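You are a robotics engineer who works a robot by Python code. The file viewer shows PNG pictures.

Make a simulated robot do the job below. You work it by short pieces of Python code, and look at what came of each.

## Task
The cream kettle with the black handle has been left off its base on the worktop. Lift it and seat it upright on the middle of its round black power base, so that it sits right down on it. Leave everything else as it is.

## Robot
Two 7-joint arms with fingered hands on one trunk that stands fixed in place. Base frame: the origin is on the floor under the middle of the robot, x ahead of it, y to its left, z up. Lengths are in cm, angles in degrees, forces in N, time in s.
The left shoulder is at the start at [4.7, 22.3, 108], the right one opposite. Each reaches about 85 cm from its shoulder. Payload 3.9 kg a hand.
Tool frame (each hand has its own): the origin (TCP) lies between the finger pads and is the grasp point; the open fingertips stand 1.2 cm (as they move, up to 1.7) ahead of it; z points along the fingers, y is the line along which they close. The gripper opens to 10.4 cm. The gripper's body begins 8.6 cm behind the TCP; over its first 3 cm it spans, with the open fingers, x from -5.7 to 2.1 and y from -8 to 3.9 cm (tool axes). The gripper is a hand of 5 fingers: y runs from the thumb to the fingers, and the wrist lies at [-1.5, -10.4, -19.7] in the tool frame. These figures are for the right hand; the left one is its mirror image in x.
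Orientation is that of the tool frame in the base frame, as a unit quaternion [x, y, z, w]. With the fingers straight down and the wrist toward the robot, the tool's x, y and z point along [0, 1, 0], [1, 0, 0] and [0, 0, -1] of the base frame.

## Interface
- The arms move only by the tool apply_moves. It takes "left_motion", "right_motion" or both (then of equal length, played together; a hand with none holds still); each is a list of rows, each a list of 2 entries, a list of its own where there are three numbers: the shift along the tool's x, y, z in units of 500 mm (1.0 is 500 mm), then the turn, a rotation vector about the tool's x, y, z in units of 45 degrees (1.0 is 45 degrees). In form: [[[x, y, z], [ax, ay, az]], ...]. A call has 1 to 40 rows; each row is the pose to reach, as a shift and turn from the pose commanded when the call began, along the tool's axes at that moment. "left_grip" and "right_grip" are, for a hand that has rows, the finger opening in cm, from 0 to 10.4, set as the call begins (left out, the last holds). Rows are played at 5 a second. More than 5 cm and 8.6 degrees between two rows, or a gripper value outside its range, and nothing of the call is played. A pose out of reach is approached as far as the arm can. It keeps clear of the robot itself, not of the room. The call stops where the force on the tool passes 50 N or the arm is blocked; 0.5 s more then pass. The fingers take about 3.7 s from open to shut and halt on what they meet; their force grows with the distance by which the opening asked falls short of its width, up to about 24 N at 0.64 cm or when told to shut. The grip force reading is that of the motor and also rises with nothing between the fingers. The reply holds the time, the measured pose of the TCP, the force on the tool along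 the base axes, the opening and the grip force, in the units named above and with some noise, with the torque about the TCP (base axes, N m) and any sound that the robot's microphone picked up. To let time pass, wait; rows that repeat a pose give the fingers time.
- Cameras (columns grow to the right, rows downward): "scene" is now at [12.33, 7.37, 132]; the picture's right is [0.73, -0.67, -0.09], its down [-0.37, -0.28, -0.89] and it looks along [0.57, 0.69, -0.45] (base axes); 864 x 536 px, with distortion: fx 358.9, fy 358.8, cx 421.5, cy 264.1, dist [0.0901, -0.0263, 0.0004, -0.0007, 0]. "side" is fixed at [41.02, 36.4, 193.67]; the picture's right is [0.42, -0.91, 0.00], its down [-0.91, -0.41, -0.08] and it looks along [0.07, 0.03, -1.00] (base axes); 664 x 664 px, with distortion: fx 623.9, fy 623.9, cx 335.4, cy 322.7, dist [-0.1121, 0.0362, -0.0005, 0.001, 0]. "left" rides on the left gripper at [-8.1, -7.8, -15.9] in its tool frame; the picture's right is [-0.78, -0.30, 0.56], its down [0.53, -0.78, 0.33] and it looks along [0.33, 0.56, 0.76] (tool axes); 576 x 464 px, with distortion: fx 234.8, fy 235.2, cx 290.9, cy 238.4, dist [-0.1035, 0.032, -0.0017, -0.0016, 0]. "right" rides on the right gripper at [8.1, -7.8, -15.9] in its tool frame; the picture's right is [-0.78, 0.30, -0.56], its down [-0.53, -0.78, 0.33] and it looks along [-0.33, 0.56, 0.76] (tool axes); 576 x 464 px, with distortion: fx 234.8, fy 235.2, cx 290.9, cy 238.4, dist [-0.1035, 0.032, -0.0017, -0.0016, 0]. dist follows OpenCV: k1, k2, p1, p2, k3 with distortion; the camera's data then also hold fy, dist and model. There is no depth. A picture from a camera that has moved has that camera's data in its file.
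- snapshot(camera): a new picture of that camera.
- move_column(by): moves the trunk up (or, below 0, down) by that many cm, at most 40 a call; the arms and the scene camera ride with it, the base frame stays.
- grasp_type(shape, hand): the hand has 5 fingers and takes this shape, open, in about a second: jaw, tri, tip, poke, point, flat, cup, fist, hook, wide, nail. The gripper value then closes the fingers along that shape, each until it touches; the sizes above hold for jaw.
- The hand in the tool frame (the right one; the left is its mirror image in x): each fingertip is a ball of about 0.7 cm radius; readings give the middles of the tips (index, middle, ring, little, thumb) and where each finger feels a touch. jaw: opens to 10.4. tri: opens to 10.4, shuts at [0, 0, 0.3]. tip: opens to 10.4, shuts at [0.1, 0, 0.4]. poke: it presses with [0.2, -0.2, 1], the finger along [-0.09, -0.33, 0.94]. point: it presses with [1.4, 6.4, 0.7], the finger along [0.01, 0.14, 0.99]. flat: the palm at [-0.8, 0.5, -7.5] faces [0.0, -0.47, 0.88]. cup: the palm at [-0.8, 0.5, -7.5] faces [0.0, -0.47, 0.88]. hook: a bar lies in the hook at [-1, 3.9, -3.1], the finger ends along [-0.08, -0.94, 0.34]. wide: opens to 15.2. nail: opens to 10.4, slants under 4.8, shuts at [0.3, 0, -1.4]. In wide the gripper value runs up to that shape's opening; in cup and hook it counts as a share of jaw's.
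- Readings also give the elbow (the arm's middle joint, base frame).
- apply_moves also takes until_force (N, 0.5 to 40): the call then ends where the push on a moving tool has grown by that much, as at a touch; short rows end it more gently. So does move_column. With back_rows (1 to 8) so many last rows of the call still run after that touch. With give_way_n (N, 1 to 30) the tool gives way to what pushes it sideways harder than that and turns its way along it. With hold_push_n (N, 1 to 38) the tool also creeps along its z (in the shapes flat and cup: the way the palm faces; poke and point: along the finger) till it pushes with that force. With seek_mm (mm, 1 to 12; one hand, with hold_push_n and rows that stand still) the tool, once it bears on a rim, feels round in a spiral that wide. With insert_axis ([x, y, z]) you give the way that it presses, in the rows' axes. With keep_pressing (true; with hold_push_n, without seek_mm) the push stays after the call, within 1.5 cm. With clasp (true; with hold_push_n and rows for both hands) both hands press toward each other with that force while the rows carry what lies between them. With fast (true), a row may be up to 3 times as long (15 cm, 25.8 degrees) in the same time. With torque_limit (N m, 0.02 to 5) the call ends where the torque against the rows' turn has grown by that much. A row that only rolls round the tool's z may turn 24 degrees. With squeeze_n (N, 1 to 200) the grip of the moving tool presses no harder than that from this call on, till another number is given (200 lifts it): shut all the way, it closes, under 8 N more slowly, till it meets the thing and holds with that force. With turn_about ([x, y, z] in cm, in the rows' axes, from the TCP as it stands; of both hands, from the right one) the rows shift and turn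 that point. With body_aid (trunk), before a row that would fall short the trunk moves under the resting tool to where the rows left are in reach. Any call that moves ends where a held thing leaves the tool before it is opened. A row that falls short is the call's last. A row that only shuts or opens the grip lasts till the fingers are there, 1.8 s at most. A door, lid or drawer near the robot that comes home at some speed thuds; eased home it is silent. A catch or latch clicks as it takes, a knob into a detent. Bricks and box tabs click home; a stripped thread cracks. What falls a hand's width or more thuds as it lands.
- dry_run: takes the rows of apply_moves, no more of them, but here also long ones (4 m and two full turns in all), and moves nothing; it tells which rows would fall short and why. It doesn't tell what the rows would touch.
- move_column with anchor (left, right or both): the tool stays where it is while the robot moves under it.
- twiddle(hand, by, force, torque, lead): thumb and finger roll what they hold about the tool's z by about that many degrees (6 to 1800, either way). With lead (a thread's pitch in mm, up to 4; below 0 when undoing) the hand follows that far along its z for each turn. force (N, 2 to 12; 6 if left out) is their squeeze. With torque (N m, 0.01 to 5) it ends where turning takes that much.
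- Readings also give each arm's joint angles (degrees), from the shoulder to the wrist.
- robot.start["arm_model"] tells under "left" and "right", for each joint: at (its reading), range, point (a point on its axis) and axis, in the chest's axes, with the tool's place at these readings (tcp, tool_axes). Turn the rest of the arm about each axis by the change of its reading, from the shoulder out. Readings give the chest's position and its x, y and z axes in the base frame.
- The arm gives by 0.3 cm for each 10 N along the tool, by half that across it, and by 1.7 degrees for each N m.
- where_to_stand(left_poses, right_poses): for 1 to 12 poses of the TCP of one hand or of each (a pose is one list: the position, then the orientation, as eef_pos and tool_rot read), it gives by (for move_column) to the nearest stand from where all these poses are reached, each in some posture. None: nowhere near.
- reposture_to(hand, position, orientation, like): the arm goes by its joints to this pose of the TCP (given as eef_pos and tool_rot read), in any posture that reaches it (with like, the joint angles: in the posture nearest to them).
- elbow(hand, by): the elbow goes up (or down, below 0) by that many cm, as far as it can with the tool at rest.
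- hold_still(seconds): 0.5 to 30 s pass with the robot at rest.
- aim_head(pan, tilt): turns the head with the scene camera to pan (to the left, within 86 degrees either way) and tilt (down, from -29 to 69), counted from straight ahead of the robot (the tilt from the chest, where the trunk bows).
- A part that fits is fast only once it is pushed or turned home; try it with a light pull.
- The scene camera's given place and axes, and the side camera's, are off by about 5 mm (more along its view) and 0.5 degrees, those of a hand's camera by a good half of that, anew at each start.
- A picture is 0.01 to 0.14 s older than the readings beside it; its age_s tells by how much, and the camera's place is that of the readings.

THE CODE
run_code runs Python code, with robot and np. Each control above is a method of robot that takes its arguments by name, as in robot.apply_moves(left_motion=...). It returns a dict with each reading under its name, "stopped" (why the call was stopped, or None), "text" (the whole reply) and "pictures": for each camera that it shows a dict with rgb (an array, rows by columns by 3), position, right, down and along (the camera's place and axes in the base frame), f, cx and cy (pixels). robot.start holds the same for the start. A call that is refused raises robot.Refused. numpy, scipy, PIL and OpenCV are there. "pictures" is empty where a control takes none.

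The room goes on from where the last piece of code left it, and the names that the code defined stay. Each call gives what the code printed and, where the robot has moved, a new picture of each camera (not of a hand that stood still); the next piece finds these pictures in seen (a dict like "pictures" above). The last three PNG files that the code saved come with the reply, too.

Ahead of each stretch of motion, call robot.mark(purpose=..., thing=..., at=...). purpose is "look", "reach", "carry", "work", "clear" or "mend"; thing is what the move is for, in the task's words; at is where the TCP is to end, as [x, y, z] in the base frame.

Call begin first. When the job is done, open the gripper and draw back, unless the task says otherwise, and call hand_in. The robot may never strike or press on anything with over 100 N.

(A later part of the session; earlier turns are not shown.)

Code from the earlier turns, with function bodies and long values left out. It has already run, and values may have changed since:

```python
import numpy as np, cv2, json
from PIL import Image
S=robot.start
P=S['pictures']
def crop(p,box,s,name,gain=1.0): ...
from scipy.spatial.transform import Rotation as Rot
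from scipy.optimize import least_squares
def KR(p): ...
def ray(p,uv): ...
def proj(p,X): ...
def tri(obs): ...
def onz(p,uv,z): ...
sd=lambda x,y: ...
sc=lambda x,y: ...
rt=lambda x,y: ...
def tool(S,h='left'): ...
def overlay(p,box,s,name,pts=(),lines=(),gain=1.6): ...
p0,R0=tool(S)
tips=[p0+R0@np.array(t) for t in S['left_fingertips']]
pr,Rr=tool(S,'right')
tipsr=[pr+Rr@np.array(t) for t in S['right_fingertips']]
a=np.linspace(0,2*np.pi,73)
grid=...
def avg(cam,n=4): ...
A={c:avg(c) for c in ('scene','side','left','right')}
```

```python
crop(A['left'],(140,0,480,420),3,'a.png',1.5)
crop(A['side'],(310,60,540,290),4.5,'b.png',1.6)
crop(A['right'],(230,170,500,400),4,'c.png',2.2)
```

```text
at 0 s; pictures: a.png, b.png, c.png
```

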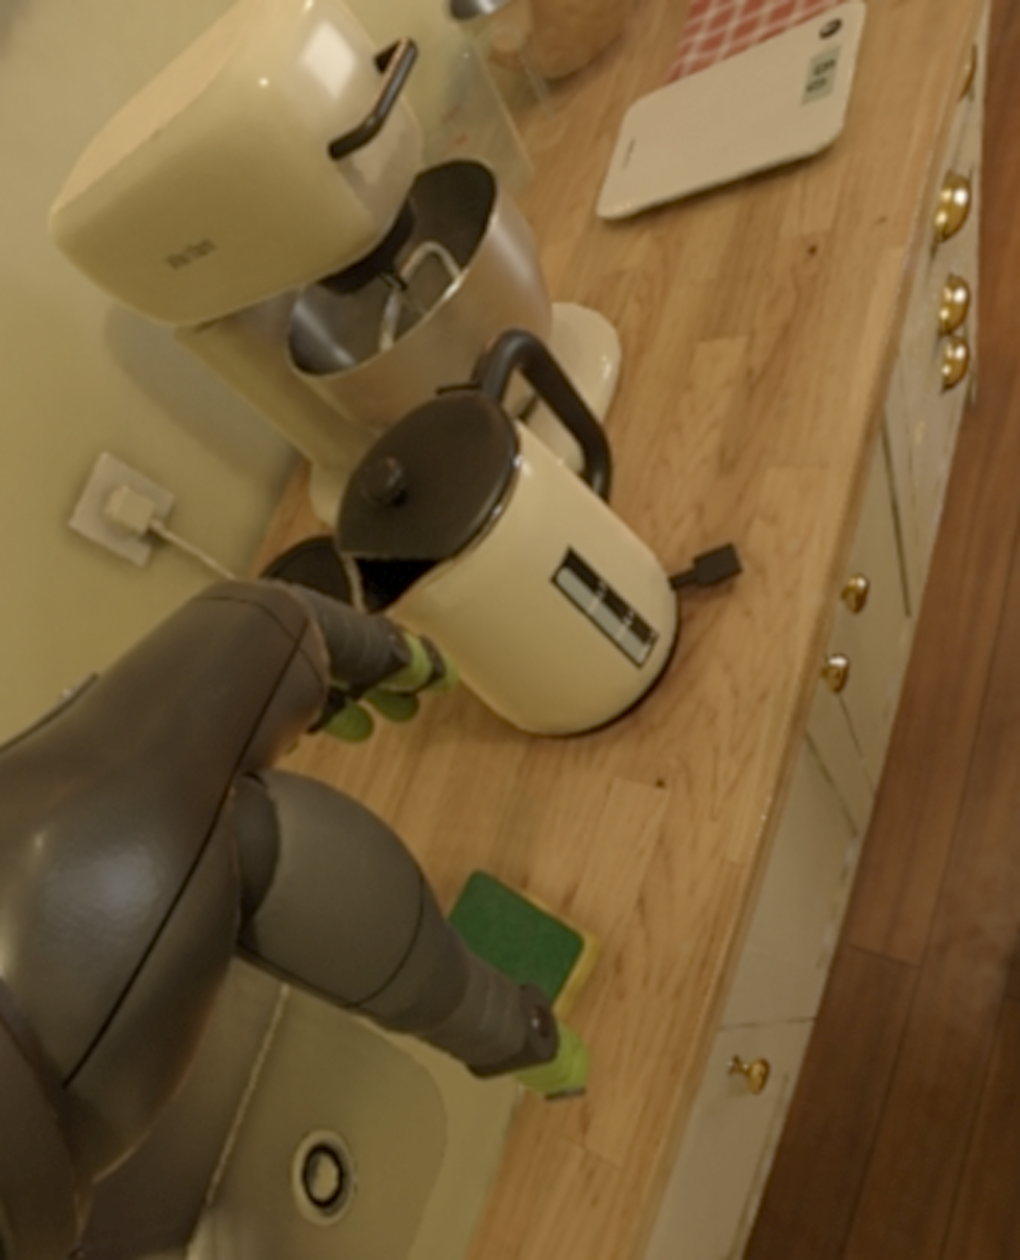

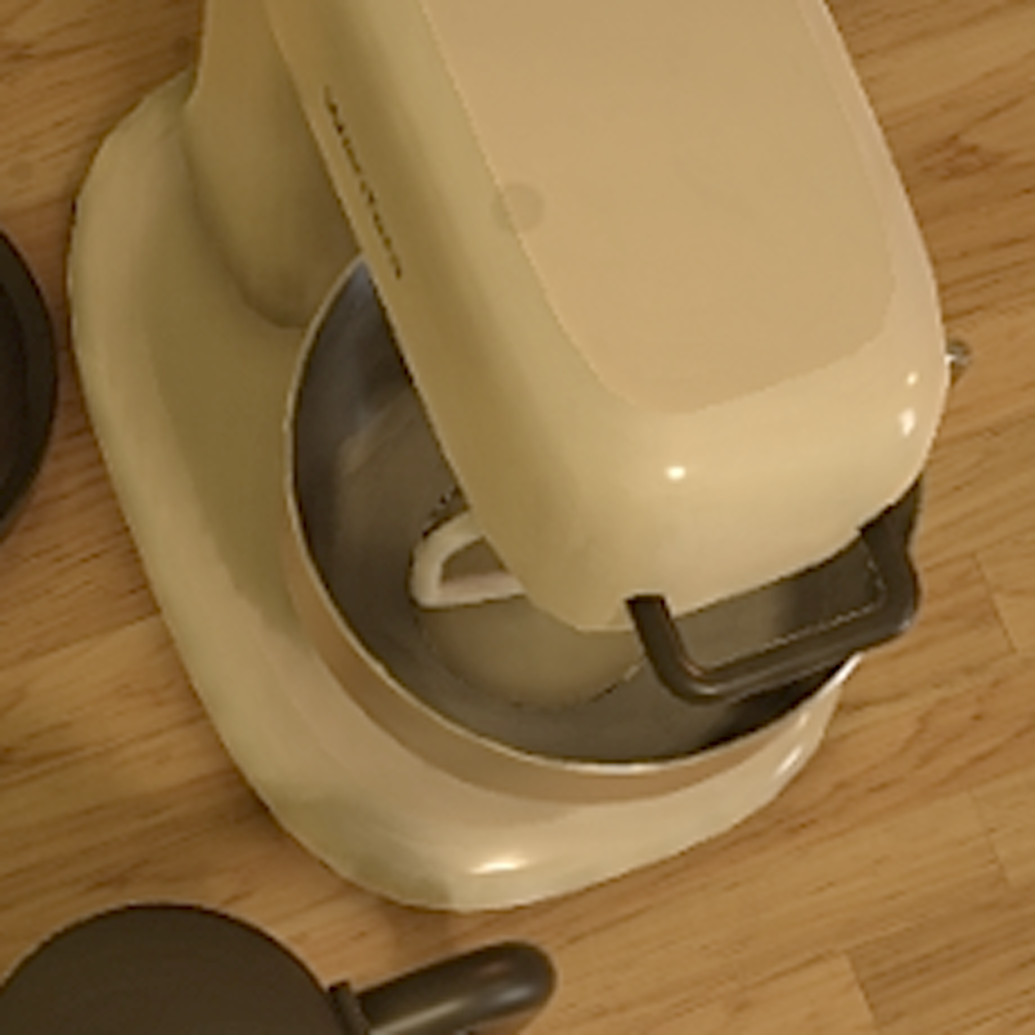

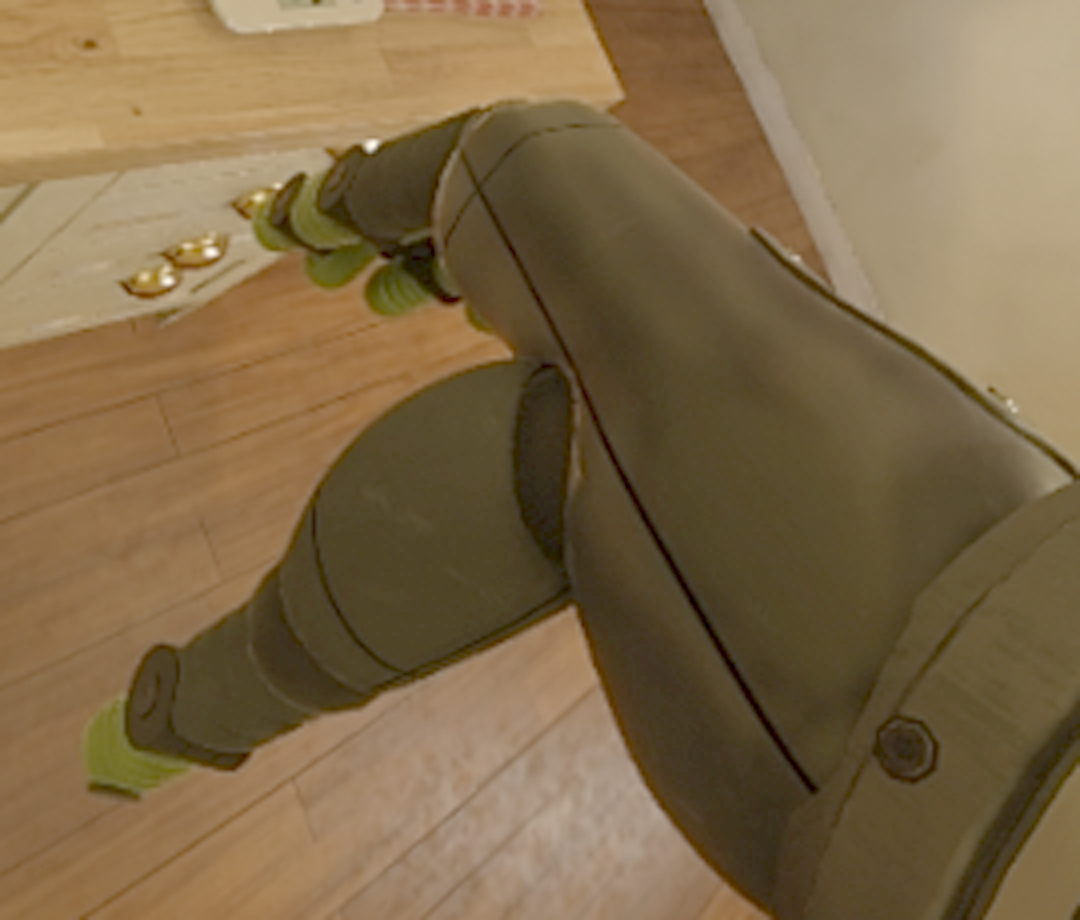

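```python
def px(cam,x0,y0,s): return lambda x,y:(cam,(x0+(x+.5)/s-.5,y0+(y+.5)/s-.5))
D=px('side',0,0,2);C=px('scene',220,70,2.4);Rg=px('right',0,0,3.4);L=px('left',140,0,3)
D1=px('side',190,60,3.5);C1=px('scene',400,190,5);R1=px('right',0,0,4.5);L1=px('left',210,90,5)
D2=px('side',280,240,6);D3=px('side',200,80,7);D4=px('side',310,60,4.5);C2=px('scene',420,0,3)
F={
'k1':([D1(427,1154),C1(150,988),L1(750,855)],1),
'k2':([D(1113,594),C(1277,745),Rg(857,615),L(812,250)],1),
'k3':([D(1150,638),C(1387,813),Rg(897,672),L(882,219)],1),
'pl1':([D(997,543),C(1055,663),Rg(727,523),L(746,339)],1),
'pl2':([D(898,689),C(907,766),Rg(560,646),L(762,468)],1),
'lev1':([D2(714,784),C1(654,970),R1(480,860),L1(888,498)],0),
'lev2':([D2(768,718),C1(714,936),R1(538,830),L1(871,456)],0),
'g_tl':([C1(340,512),L1(568,516),D2(386,688)],0),
'g_tr':([C1(423,515),L1(598,461),R1(130,448),D2(477,678)],0),
'g_bl':([C1(346,840),L1(718,662),R1(133,735)],0),
'g_br':([C1(435,848),L1(747,608),R1(251,752)],0),
'knob':([D2(341,390),C1(356,172),L1(287,350)],0),
's_tl':([D(441,23),C2(107,510),L(68,523)],0),
's_bl':([D(461,88),C2(112,604),L(142,567)],0),
's_br':([D(559,52),C2(202,597),L(174,497)],0),
'drain':([D(108,662),C(93,700),L(322,1176)],0),
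'logo':([D(1205,303),C(1324,519),Rg(957,400),L(628,153)],0),
'mlogo':([D4(365,183),C2(372,433),L(191,255)],0),
}
cams=['scene','side','left','right']
def adj(p,v):
    q=dict(p);K,R=KR(p)
    u,_,vt=np.linalg.svd(R);R=u@vt
    R2=Rot.from_rotvec(np.radians(v[3:])).as_matrix()@R
    q['position']=np.array(p['position'])+R.T@v[:3];q['right'],q['down'],q['along']=R2
    return q
names=list(F)
X0=np.array([tri([(A[c],uv) for c,uv in F[n][0]])[0] for n in names])
sig={'scene':[.35,.35,.6,.35,.35,.35],'side':[.35,.35,.6,.35,.35,.35],'left':[.2,.2,.3,.2,.2,.2],'right':[.2,.2,.3,.2,.2,.2]}
def res(x):
    cs={c:adj(A[c],x[6*i:6*i+6]) for i,c in enumerate(cams)}
    r=[x[6*i:6*i+6]/sig[c] for i,c in enumerate(cams)]
    X=x[25:].reshape(-1,3)
    for n,Xi in zip(names,X):
        for c,uv in F[n][0]: r.append((proj(cs[c],Xi)[0]-uv)/.4)
        if F[n][1]: r.append([(Xi[2]-x[24])/.02])
    return np.concatenate(r)
o=least_squares(res,np.r_[np.zeros(24),91,X0.ravel()],loss='soft_l1')
CV={c:o.x[6*i:6*i+6] for i,c in enumerate(cams)}
print(CV,o.x[24],np.sqrt(np.mean(o.fun**2)),np.abs(o.fun).max())
cov=np.linalg.inv(o.jac.T@o.jac);sdv=np.sqrt(np.diag(cov))
for n,X,s in zip(names,o.x[25:].reshape(-1,3),sdv[25:].reshape(-1,3)): print(n,X,s)
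LM=dict(zip(names,o.x[25:].reshape(-1,3)))
ZT=o.x[24]
B={c:adj(A[c],CV[c]) for c in cams}
def circ(c,r,n=361):
    a=np.linspace(0,2*np.pi,n);return np.c_[c[0]+r*np.cos(a),c[1]+r*np.sin(a),np.full(n,c[2])]
def fitcirc(obs,x0,z=None,BB=None):
    BB=BB or B
    def f(x):
        zz=x[2] if z is None else z
        return [np.linalg.norm(onz(BB[c],uv,zz)[:2]-x[:2])-x[3] for c,uv in obs]+[(x[2]-(z if z else x[2]))]
    o=least_squares(f,x0);return o.x,np.std(o.fun)
lid=[D2(400,124),D2(250,172),D2(550,172),D2(178,252),D2(652,380),D2(600,550),D2(500,622),D2(390,643),D2(300,626),C1(420,337),C1(320,328),C1(520,318),C1(590,282),R1(230,232),R1(100,208),R1(340,210),L1(505,330),L1(440,445)]
print('lid',fitcirc(lid,[50,38,110,6]))
bot=[C1(440,929),C1(340,917),C1(260,881),C1(540,912),C1(630,858),C1(210,828),R1(270,804),R1(130,785),R1(30,743),R1(470,745),L1(690,752),L1(750,690),L1(780,610)]
print('bottom',fitcirc(bot,[50,38,91,7],ZT+.1))
bowl=[D4(290,440),D4(320,320),D4(310,560),D4(400,690),D4(520,757),D4(630,768),D4(740,745),D4(830,688),C2(328,620),C2(400,661),C2(520,672),C2(650,658),R1(700,115),R1(840,200),R1(1000,230),L1(180,176),L1(400,42),L1(300,140)]
print('bowl',fitcirc(bowl,[72,34,110,10]))
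flo=[D3(160,470),D3(490,149),D3(812,460),D3(735,253),D3(250,245),D3(160,512)]
rim=[D3(107,450),D3(490,91),D3(859,450),D3(760,200),D3(220,192),D3(500,808),D3(650,772),D3(330,778)]
for z in (1,1.5,2,2.5,3):
    print(z,'floor',fitcirc(flo,[70,61,93,7],ZT+z),'rim',fitcirc(rim,[70,61,93,7],ZT+z))
print(fitcirc(rim+[L1(180,443),L1(130,466),L1(95,500),C1(137,330),C1(148,302)],[70,61,93,7]))
```

```text
{'scene': array([ 0.08, -0.04, -0.54, -0.09,  0.16, -0.01]), 'side': array([ 0.28, -0.23,  0.56,  0.24, -0.08,  0.13]), 'left': array([-0.04,  0.09, -0.09,  0.1 ,  0.1 , -0.04]), 'right': array([-0.03,  0.01, -0.01, -0.  , -0.19, -0.08])} 91.50260909287314 3.305397910889915 39.84890487109709
k1 [37.03 38.32 91.5 ] [0.24 0.25 0.51]
k2 [67.71  7.92 91.51] [0.53 0.27 0.51]
k3 [65.66  3.47 91.5 ] [0.5  0.3  0.51]
pl1 [67.48 18.36 91.5 ] [0.52 0.22 0.51]
pl2 [52.92 21.04 91.5 ] [0.38 0.2  0.51]
lev1 [45.62 26.92 93.7 ] [0.3  0.2  0.48]
lev2 [47.8  26.38 93.67] [0.32 0.2  0.49]
g_tl [ 43.92  35.98 105.7 ] [0.28 0.22 0.36]
g_tr [ 45.13  34.16 105.71] [0.28 0.22 0.36]
g_bl [42.71 35.36 95.2 ] [0.29 0.24 0.49]
g_br [44.25 33.37 94.98] [0.3  0.23 0.48]
knob [ 49.1   39.55 113.35] [0.31 0.24 0.29]
s_tl [ 80.41  71.94 111.19] [0.67 0.6  0.41]
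s_bl [ 79.99  71.65 103.07] [0.68 0.6  0.47]
s_br [ 85.79  66.05 103.02] [0.74 0.54 0.48]
drain [25.19 89.2  74.32] [0.29 0.81 0.78]
logo [93.49 10.51 93.21] [0.81 0.28 0.53]
mlogo [ 74.31  43.8  119.64] [0.55 0.29 0.29]
lid (array([ 50.01,  38.6 , 110.85,   5.73]), np.float64(0.0761082779451667))
bottom (array([49.98, 38.69, 91.6 ,  7.7 ]), np.float64(0.1102000474389432))
bowl (array([ 73.44,  34.47, 110.13,   9.59]), np.float64(0.14324544193228142))
1 floor (array([70.79, 61.87, 92.5 ,  7.83]), np.float64(0.033975126047173045)) rim (array([71.09, 62.07, 92.5 ,  9.  ]), np.float64(0.05533877076461151))
1.5 floor (array([70.64, 61.74, 93.  ,  7.79]), np.float64(0.03380631696484474)) rim (array([70.94, 61.94, 93.  ,  8.95]), np.float64(0.05506381410670253))
2 floor (array([70.5 , 61.61, 93.5 ,  7.75]), np.float64(0.03363750788251504)) rim (array([70.79, 61.81, 93.5 ,  8.91]), np.float64(0.054788857448790584))
2.5 floor (array([70.35, 61.49, 94.  ,  7.71]), np.float64(0.03346869880018569)) rim (array([70.64, 61.69, 94.  ,  8.86]), np.float64(0.05451390079087939))
3 floor (array([70.21, 61.36, 94.5 ,  7.67]), np.float64(0.03329988971785695)) rim (array([70.5 , 61.56, 94.5 ,  8.82]), np.float64(0.05423894413296742))
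(array([70.74, 61.92, 93.39,  8.92]), np.float64(0.1536644985330557))
at 0 s; pictures: none, as the robot has not moved
```

```python
for n in names:
    for c,uv in list(F[n][0]):
        e=proj(B[c],LM[n])[0]-uv
        if np.abs(e).max()>.9: print(n,c,e)
F.pop('drain')
F['g_bl']=([C1(346,840),L1(718,662),R1(133,735)],0)
names=list(F)
for n in names: F[n]=([(c,uv) for c,uv in F[n][0] if np.abs(proj(B[c],LM[n])[0]-uv).max()<2],F[n][1])
o=least_squares(res,np.r_[np.zeros(24),91,np.array([LM[n] for n in names]).ravel()])
CV={c:o.x[6*i:6*i+6] for i,c in enumerate(cams)}
print(CV,o.x[24],np.sqrt(np.mean(o.fun**2)),np.abs(o.fun).max())
LM=dict(zip(names,o.x[25:].reshape(-1,3)));ZT=o.x[24]
B={c:adj(A[c],CV[c]) for c in cams}
lidf=fitcirc(lid,[50,38,110,6]);botf=fitcirc(bot,[50,38,91,7],ZT+.1);bowlf=fitcirc(bowl,[72,34,110,10])
print(lidf,botf,bowlf,sep='\n')
for z in (1.5,2,2.5,3):
    print(z,'floor',fitcirc(flo,[70,61,93,7],ZT+z),'rim',fitcirc(rim,[70,61,93,7],ZT+z))
KC=(lidf[0][:2]+botf[0][:2])/2
def hline(x,KC=KC,n=20):
    ph,rb,zt,zb,rc,rad=x
    pts=[(r,zt) for r in np.linspace(5.5,rb-rc,n)]+[(rb-rc+rc*np.sin(t),zt-rc+rc*np.cos(t)) for t in np.linspace(0,np.pi/2,n)]+[(rb,z) for z in np.linspace(zt-rc,zb+rc,2*n)]+[(rb-rc+rc*np.cos(t),zb+rc-rc*np.sin(t)) for t in np.linspace(0,np.pi/2,n)]+[(r,zb) for r in np.linspace(rb-rc,6.5,n)]
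    pts=np.array(pts);ph=np.radians(ph)
    return np.c_[KC[0]+pts[:,0]*np.cos(ph),KC[1]+pts[:,0]*np.sin(ph),pts[:,1]]
hs=[C1(680,247),C1(740,240),C1(820,275),C1(856,350),C1(853,480),C1(848,590),C1(810,655),C1(720,694),C1(700,632),C1(762,608),C1(777,560),C1(777,400),C1(765,325),C1(680,324),
R1(480,170),R1(600,207),R1(675,280),R1(696,350),R1(692,480),R1(660,572),R1(560,602),R1(550,541),R1(622,500),R1(620,350),R1(595,292),R1(500,269),
D2(720,220),D2(800,187),D2(870,173),D2(921,220),D2(890,275),D2(750,353),
L1(510,98),L1(470,130),L1(600,172),L1(660,280),L1(668,340),L1(560,225),L1(610,290),L1(500,195)]
hr=[ray(B[c],uv) for c,uv in hs]
def f(x):
    H=hline(x[:6],KC+x[6:8])
    return [np.linalg.norm(np.cross(H-o_,d),axis=1).min()-x[5] for o_,d in hr]+list(x[6:8]*1.0)
oh=least_squares(f,[-45,12,109,96.5,2.5,1.1,0,0]);print(oh.x,oh.fun)
HP=oh.x[:6]
H=hline(HP)
print('bar',H[60],KC)
ls=[H,circ([*KC,lidf[0][2]],lidf[0][3]),circ([*KC,ZT],botf[0][3]),circ(bowlf[0][:3],bowlf[0][3])]
overlay(B['scene'],(400,190,620,400),4.5,'a.png',[],ls)
overlay(B['side'],(270,150,500,390),4,'b.png',[],ls)
overlay(B['side'],(190,390,310,510),7,'c.png',tips,[])
```

```text
pl1 left [-15.94   0.58]
pl2 left [ 2.29 -0.84]
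{'scene': array([ 0.13,  0.01, -0.63, -0.14,  0.2 , -0.06]), 'side': array([ 0.16, -0.19,  0.57,  0.15, -0.14,  0.09]), 'left': array([-0.08,  0.08, -0.11,  0.14,  0.11, -0.07]), 'right': array([-0.02,  0.01,  0.03, -0.01, -0.19, -0.09])} 91.35117183312536 0.5154464562117937 1.6663739014158097
(array([ 50.09,  38.65, 110.78,   5.74]), np.float64(0.07320182694539679))
(array([50.07, 38.77, 91.45,  7.72]), np.float64(0.11253437274594644))
(array([ 73.56,  34.5 , 110.07,   9.61]), np.float64(0.1386953115546147))
1.5 floor (array([70.82, 61.82, 92.85,  7.8 ]), np.float64(0.03347977709519774)) rim (array([71.11, 62.02, 92.85,  8.97]), np.float64(0.05387570755070366))
2 floor (array([70.67, 61.7 , 93.35,  7.77]), np.float64(0.03331282768850524)) rim (array([70.96, 61.9 , 93.35,  8.93]), np.float64(0.053607052314882615))
2.5 floor (array([70.52, 61.57, 93.85,  7.73]), np.float64(0.033145878281815824)) rim (array([70.81, 61.77, 93.85,  8.88]), np.float64(0.053338397079060317))
3 floor (array([70.37, 61.44, 94.35,  7.69]), np.float64(0.032978928875123235)) rim (array([70.66, 61.64, 94.35,  8.84]), np.float64(0.053069741843245186))
[-45.19  12.32 108.97  95.23   3.06   1.06   0.03   0.02] [ 0.06  0.18 -0.05 -0.23 -0.02  0.15  0.04 -0.05 -0.03 -0.16 -0.15  0.2  -0.02  0.09  0.03  0.18 -0.02 -0.2   0.2   0.04 -0.    0.08 -0.17  0.23
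 -0.16  0.   -0.    0.1   0.03 -0.14 -0.01  0.    0.01 -0.3   0.2  -0.   -0.12  0.02 -0.13  0.11  0.03  0.02]
bar [ 58.77  29.97 102.  ] [50.08 38.71]
at 0 s; pictures: a.png, b.png, c.png
```

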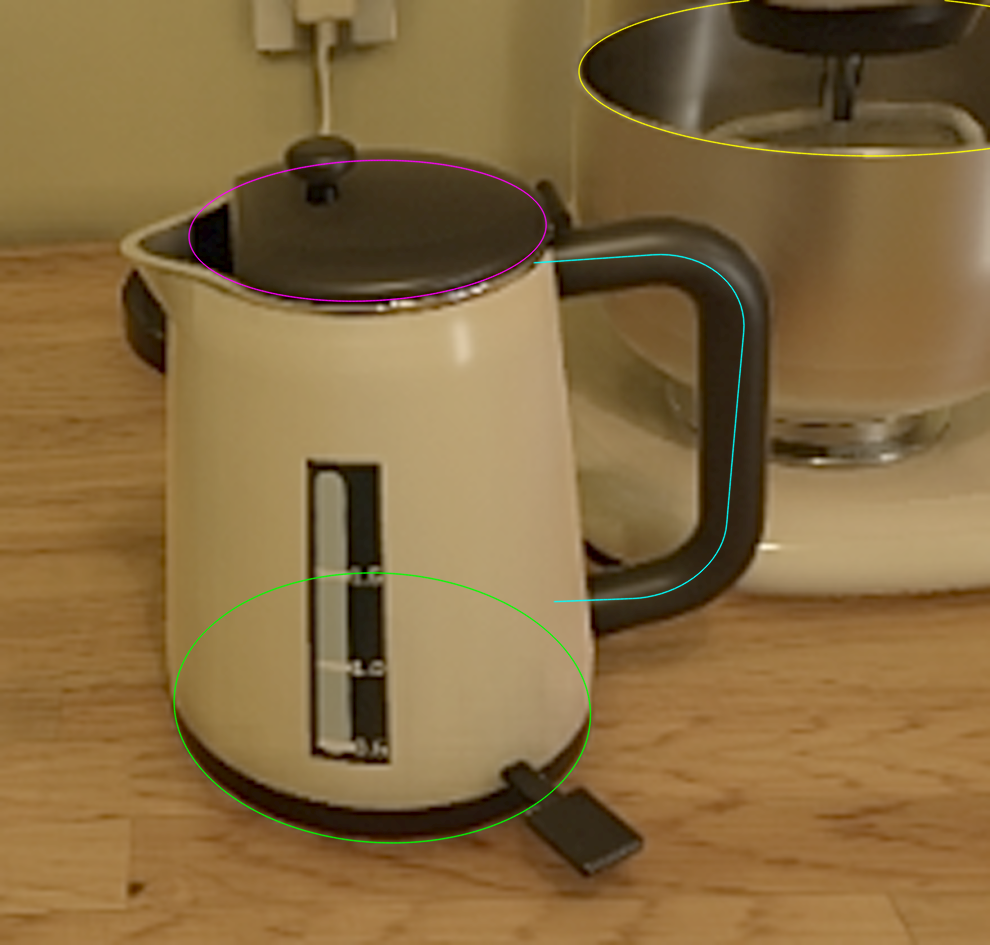

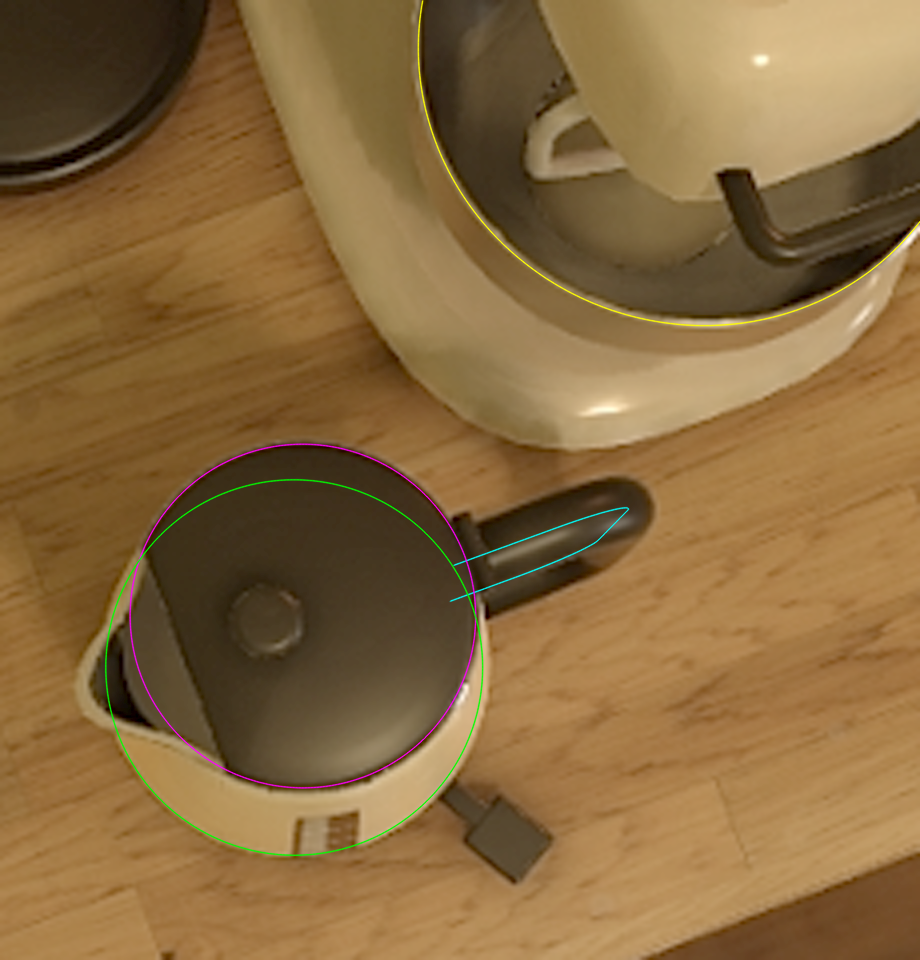

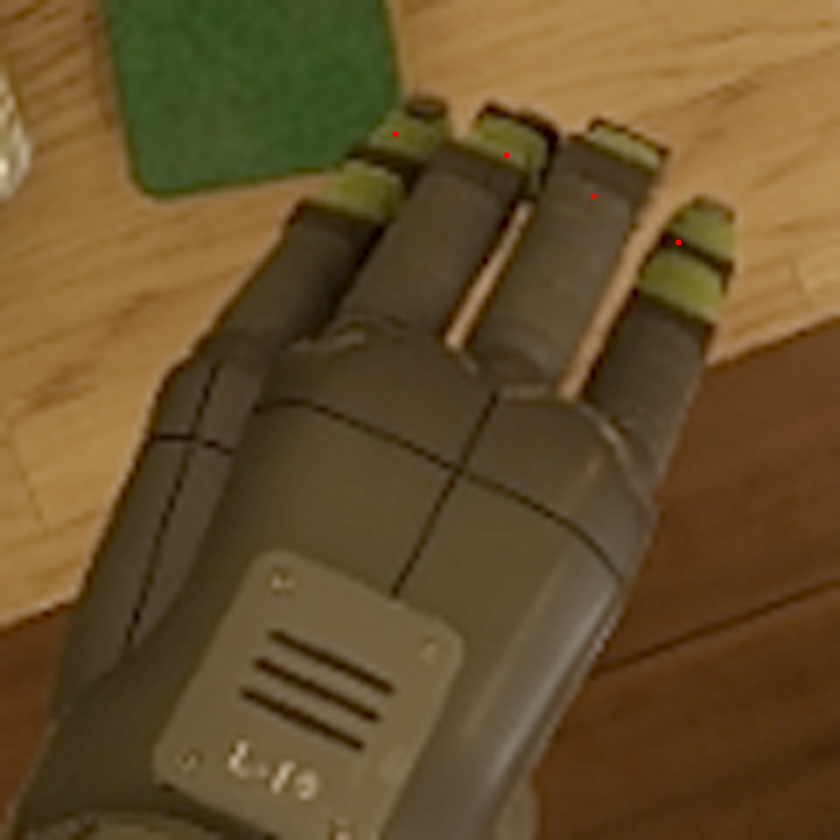

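```python
def hline(x,KC=KC,n=20):
    ph,rb,zt,zb,rc,rad,sl=x
    pts=[(r,zt) for r in np.linspace(6.3,rb-rc,n)]+[(rb-rc+rc*np.sin(t),zt-rc+rc*np.cos(t)) for t in np.linspace(0,np.pi/2,n)]+[(rb,z) for z in np.linspace(zt-rc,zb+rc,2*n)]+[(rb-rc+rc*np.cos(t),zb+rc-rc*np.sin(t)) for t in np.linspace(0,np.pi/2,n)]+[(r,zb) for r in np.linspace(rb-rc,6.5,n)]
    pts=np.array(pts);ph=np.radians(ph);pts[:,0]-=sl*(pts[:,1]-102)
    return np.c_[KC[0]+pts[:,0]*np.cos(ph),KC[1]+pts[:,0]*np.sin(ph),pts[:,1]]
def f(x):
    H=hline(x)
    return [np.linalg.norm(np.cross(H-o_,d),axis=1).min()-x[5] for o_,d in hr]
oh=least_squares(f,[-45,12,109,96.5,2.5,1.1,.1]);print(oh.x,oh.x[6],np.std(oh.fun))
HP=oh.x;H=hline(HP)
# body profile
for c,uv in [C1(186,420),C1(183,560),C1(186,700),C1(620,340),C1(632,440),C1(645,560),C1(661,720),R1(430,280),R1(470,420),R1(495,520),R1(511,630)]:
    o_,d=ray(B[c],uv);t=np.linspace(20,70,2000);X=o_+t[:,None]*d
    r=np.linalg.norm(X[:,:2]-KC,axis=1);g=r+.11*(X[:,2]-102);i=g.argmin();print(c,round(X[i,2],1),round(r[i],2),round(g[i],2))
# mixer
print('mixer base',[onz(B['side'],D4(*u)[1],ZT+2.5)[:2] for u in [(70,260),(95,440),(160,600),(250,780),(350,880),(460,912),(620,870),(780,790)]])
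print('mixer handle',tri([(B[c],uv) for c,uv in [D4(645,603),C2(503,467),L(340,148)]]),tri([(B[c],uv) for c,uv in [D4(700,685),C2(530,479),L(375,125)]]))
print('wall',[onz(B['side'],D(*u)[1],ZT)[:2] for u in [(20,325),(400,185),(700,73)]])
print('edge',[onz(B['side'],D(*u)[1],ZT)[:2] for u in [(200,1027),(700,838),(1250,628)]])
AM=S['arm_model']['left']
def fk(q,St=S,AM=AM):
    Rc=np.array(St['chest axes']).T;pc=np.array(St['chest position'])
    R=np.eye(3);t=np.zeros(3);pts=[]
    for i in range(7):
        a=np.array(AM['axis'][i]);p=np.array(AM['point'][i])
        pts.append(R@p+t)
        Ri=Rot.from_rotvec(a/np.linalg.norm(a)*np.radians(q[i]-AM['at'][i])).as_matrix()
        t=R@(p-Ri@p)+t;R=R@Ri
    return pc+Rc@(R@np.array(AM['tcp'])+t),Rc@R@np.array(AM['tool_axes']).T,np.array([pc+Rc@p for p in pts])
print(fk(S['left_joint angles']))
print(fk(S['right_joint angles'],S,S['arm_model']['right'])[2])
```

```text
[-44.87  12.35 109.    95.33   2.93   1.06   0.04] 0.036270126318622434 0.10486984888722875
scene 105.5 6.86 7.24
scene 100.3 7.36 7.17
scene 94.6 7.71 6.89
scene 107.8 6.2 6.84
scene 104.4 6.64 6.91
scene 100.1 7.15 6.95
scene 94.0 7.82 6.94
right 106.6 6.3 6.81
right 101.9 6.94 6.93
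right 97.6 7.46 6.98
right 91.5 7.83 6.67
mixer base [array([78.7, 55.1]), array([72.82, 51.37]), array([68.33, 46.72]), array([63.64, 41.02]), array([61.82, 36.26]), array([62.41, 32.2 ]), array([66.24, 27.58]), array([71.38, 23.46])]
mixer handle (array([ 66.64,  32.07, 119.79]), array([0.1 , 0.1 , 0.18])) (array([ 65.15,  29.92, 119.74]), array([0.1 , 0.19, 0.18]))
wall [array([ 50.36, 102.32]), array([74.95, 77.17]), array([94.96, 57.95])]
edge [array([ 3.96, 61.48]), array([35.34, 30.78]), array([70.16, -4.08])]
(array([ 27.26,  39.31, 118.1 ]), array([[-0.,  1.,  0.],
       [ 1.,  0.,  0.],
       [ 0.,  0., -1.]]), array([[  4.61,  15.44, 108.11],
       [  4.61,  22.39, 108.11],
       [  0.63,  30.6 , 111.78],
       [ -7.28,  49.77, 121.77],
       [  0.33,  47.9 , 127.78],
       [ 16.79,  40.74, 137.81],
       [ 20.1 ,  40.75, 133.42]]))
[[  4.63 -15.27 108.11]
 [  4.63 -22.22 108.11]
 [ 12.39 -23.89 113.9 ]
 [ 30.35 -25.95 128.15]
 [ 30.06 -16.98 132.3 ]
 [ 26.15   2.25 138.42]
 [ 29.45   2.26 134.01]]
at 0 s; pictures: none, as the robot has not moved
```

```python
def Rup(th,pitch=0):
    t=np.radians(th);z=np.array([np.cos(t),np.sin(t),0]);x=np.array([0,0,-1.]);return np.c_[x,np.cross(z,x),z]
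def Rz(d): return Rot.from_euler('z',d,degrees=True).as_matrix()
lo,hi=np.array(AM['range']).T
def ik(p,R,q0,St=S,w=1e-3):
    def f(q):
        a,b,_=fk(q,St);return np.r_[a-p,20*Rot.from_matrix(b@R.T).as_rotvec(),w*(q-q0)]
    o=least_squares(f,np.clip(q0,lo+1.1,hi-1.1),bounds=(lo+1,hi-1));return o.x,np.linalg.norm(o.fun[:6])
BAR=np.r_[KC+12.3*np.array([np.cos(np.radians(-45)),np.sin(np.radians(-45))]),104.8]
BC=np.array([70.65,61.68])
rng=np.random.default_rng(0)
for th in (45,55,65):
    R=Rup(th);p=BAR-R@np.array([0,.9,-5.8])
    print('theta',th,p)
    for k in range(8):
        q,e=ik(p,R,rng.uniform(lo,hi) if k else np.array(S['left_joint angles']))
        if e<.05: print('  ',q.round(),fk(q)[2][3].round(),fk(q)[2][5].round())
    ps=[list(p)+list(Rot.from_matrix(R).as_quat())]
    for rot in (-70,-90):
        R2=Rz(rot)@R;p2=np.r_[BC,2]+Rz(rot)@(p-np.r_[KC,0])
        q,e=ik(p2,R2,np.array([60,40,0,60,0,0,0.]));print(' place',rot,p2,q.round(),round(e,2),fk(q)[2][3].round(),fk(q)[2][5].round())
        ps.append(list(p2)+list(Rot.from_matrix(R2).as_quat()))
    print(robot.where_to_stand(left_poses=[[float(v) for v in a] for a in ps])['text'])
```

```text
theta 45 [ 63.52  33.48 104.8 ]
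   [  65.   10.  -38.   71.  -61. -114.  153.] [33. 27. 92.] [ 57.  12. 103.]
   [ 65.  10. -38.  71. 119. 114. -27.] [33. 27. 92.] [ 57.  12. 103.]
   [ 58. -22.  13.  71.  69.  78. -29.] [30. 11. 90.] [ 57.  12. 103.]
 place -70 [ 70.33  47.27 106.8 ] [ 56.  10.  33.  84.  23. -48.  55.] 0.0 [30. 29. 88.] [ 48.  46. 105.]
 place -90 [ 65.42  48.24 106.8 ] [ 48.  30.  27.  79.  62. -56.  48.] 0.0 [24. 40. 88.] [ 44.  55. 105.]
by: -10.0
theta 55 [ 62.84  34.25 104.8 ]
   [  67.    3.  -28.   60.  -74. -114.  154.] [34. 23. 93.] [ 60.  12. 103.]
   [  67.    3.  -28.   60.  -74. -114.  154.] [34. 23. 93.] [ 60.  12. 103.]
   [  67.    3.  -28.   60.  -74. -114.  154.] [34. 23. 93.] [ 60.  12. 103.]
   [  65.  -22.   19.   60. -119.  -87.  158.] [32. 11. 93.] [ 60.  12. 103.]
 place -70 [ 70.82  48.16 106.8 ] [ 61.  -0.  41.  85.   6. -43.  54.] 0.0 [32. 24. 90.] [ 49.  43. 105.]
 place -90 [ 66.19  48.92 106.8 ] [ 48.  24.  29.  85.  45. -53.  55.] 0.0 [25. 37. 87.] [ 44.  52. 105.]
by: -20.0
theta 65 [ 62.05  34.89 104.8 ]
   [  71.   -5.  -13.   46.  -89. -114.  159.] [35. 19. 95.] [ 63.  13. 103.]
   [ 71.  -5. -13.  46.  91. 114. -21.] [35. 19. 95.] [ 63.  13. 103.]
   [ 74. -22.  32.  46.  49.  97. -14.] [34. 11. 97.] [ 63.  13. 103.]
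   [  71.   -5.  -13.   46.  -89. -114.  159.] [35. 19. 95.] [ 63.  13. 103.]
   [ 70.  -9.  -2.  46.  81. 109. -20.] [34. 17. 95.] [ 63.  13. 103.]
 place -70 [ 71.15  49.13 106.8 ] [ 68. -10.  51.  84.  -9. -34.  50.] 0.0 [34. 18. 93.] [ 51.  40. 105.]
 place -90 [ 66.83  49.72 106.8 ] [ 52.  14.  35.  89.  27. -52.  56.] 0.0 [28. 31. 87.] [ 45.  49. 105.]
by: -20.0
at 0 s; pictures: scene, side
```

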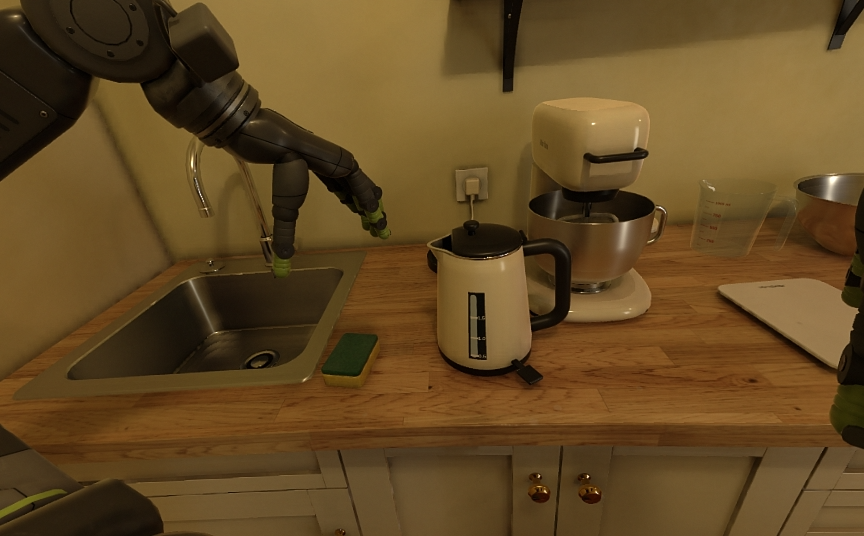

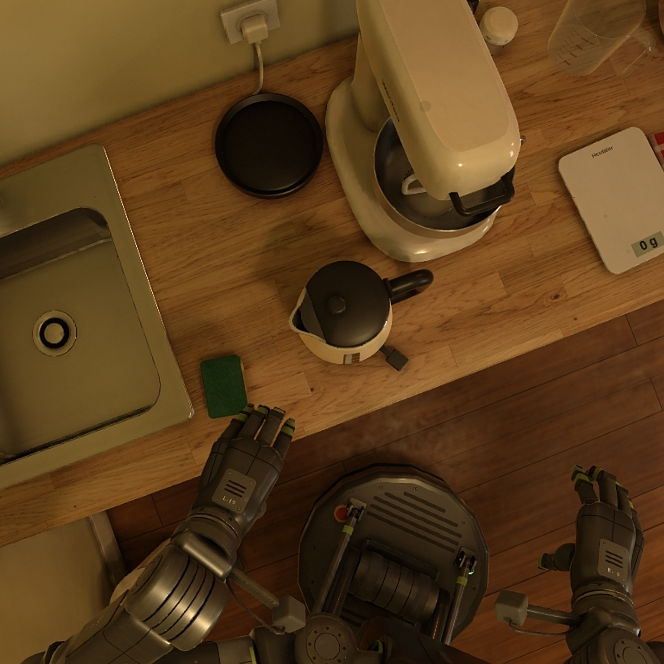

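```python
def pose(p,R): return [float(v) for v in list(p)+list(Rot.from_matrix(R).as_quat())]
def rows(path,p0,R0):
    return [[[float(v) for v in R0.T@(p-p0)/50],[float(v) for v in Rot.from_matrix(R0.T@R).as_rotvec()/np.radians(45)]] for p,R in path]
for th in (30,40,45,50,55):
    R=Rup(th);p=BAR-R@np.array([0,.9,-5.8])
    print(th,robot.where_to_stand(left_poses=[pose(p,R)])['text'],'| pre',robot.where_to_stand(left_poses=[pose(p-9*R[:,2],R)])['text'],end=' | ')
    for rot in (-60,-75,-90):
        R2=Rz(rot)@R;p2=np.r_[BC,2]+Rz(rot)@(p-np.r_[KC,0])
        print(rot,robot.where_to_stand(left_poses=[pose(p2,R2)])['text'],end=' ')
    print()
    d=robot.dry_run(left_motion=rows([(p-10*R[:,2],R),(p,R)],p0,R0))
    print(d['text'])
print(d.keys())
```

```text
30 by: 0.0 | pre by: 0.0 | -60 by: -10.0 -75 by: -10.0 -90 by: -10.0 
left hand would fall short: row 1, 2 (row 1: joint 4 at its end (1 is at the shoulder); short by 21.7 cm and 89.0 degrees; another posture of the arm reaches the last pose; with body_aid the robot looks for a place from which the rows are in reach)
left fingertips at the last pose, as now bent (base frame): [[61.7, 37.2, 105.5], [61.8, 37.3, 103.8], [61.4, 37.2, 102.1], [59.9, 36.0, 100.6], [67.5, 27.0, 104.9]]
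40 by: -10.0 | pre by: 0.0 | -60 by: 0.0 -75 by: 0.0 -90 by: -10.0 
left hand would fall short: row 1, 2 (row 1: joint 4 at its end (1 is at the shoulder); short by 23.0 cm and 98.0 degrees; another posture of the arm reaches the last pose; with body_aid the robot looks for a place from which the rows are in reach)
left fingertips at the last pose, as now bent (base frame): [[60.4, 37.5, 105.5], [60.4, 37.7, 103.8], [60.0, 37.5, 102.1], [58.8, 36.1, 100.6], [67.8, 28.5, 104.9]]
45 by: -10.0 | pre by: 0.0 | -60 by: 0.0 -75 by: 0.0 -90 by: -10.0 
left hand would fall short: row 1, 2 (row 1: joint 4 at its end (1 is at the shoulder); short by 23.6 cm and 102.0 degrees; another posture of the arm reaches the last pose; with body_aid the robot looks for a place from which the rows are in reach)
left fingertips at the last pose, as now bent (base frame): [[59.7, 37.6, 105.5], [59.7, 37.8, 103.8], [59.4, 37.6, 102.1], [58.2, 36.0, 100.6], [67.9, 29.3, 104.9]]
50 by: -10.0 | pre by: 0.0 | -60 by: 0.0 -75 by: 0.0 -90 by: 0.0 
left hand would fall short: row 1, 2 (row 1: joint 4 at its end (1 is at the shoulder); short by 24.3 cm and 106.0 degrees; another posture of the arm reaches the last pose; with body_aid the robot looks for a place from which the rows are in reach)
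left fingertips at the last pose, as now bent (base frame): [[59.1, 37.7, 105.5], [59.0, 37.8, 103.8], [58.7, 37.6, 102.1], [57.7, 35.9, 100.6], [67.9, 30.1, 104.9]]
55 by: -20.0 | pre by: 0.0 | -60 by: -10.0 -75 by: 0.0 -90 by: 0.0 
left hand would fall short: row 1, 2 (row 1: joint 4 at its end (1 is at the shoulder); short by 24.7 cm and 109.0 degrees; another posture of the arm reaches the last pose; with body_aid the robot looks for a place from which the rows are in reach)
left fingertips at the last pose, as now bent (base frame): [[58.4, 37.7, 105.5], [58.4, 37.8, 103.8], [58.0, 37.5, 102.1], [57.2, 35.8, 100.6], [67.9, 30.9, 104.9]]
dict_keys(['stopped', 'text', 'left hand would fall short', 'left fingertips at the last pose, as now bent (base frame)', 'pictures'])
at 0 s; pictures: scene, side
```

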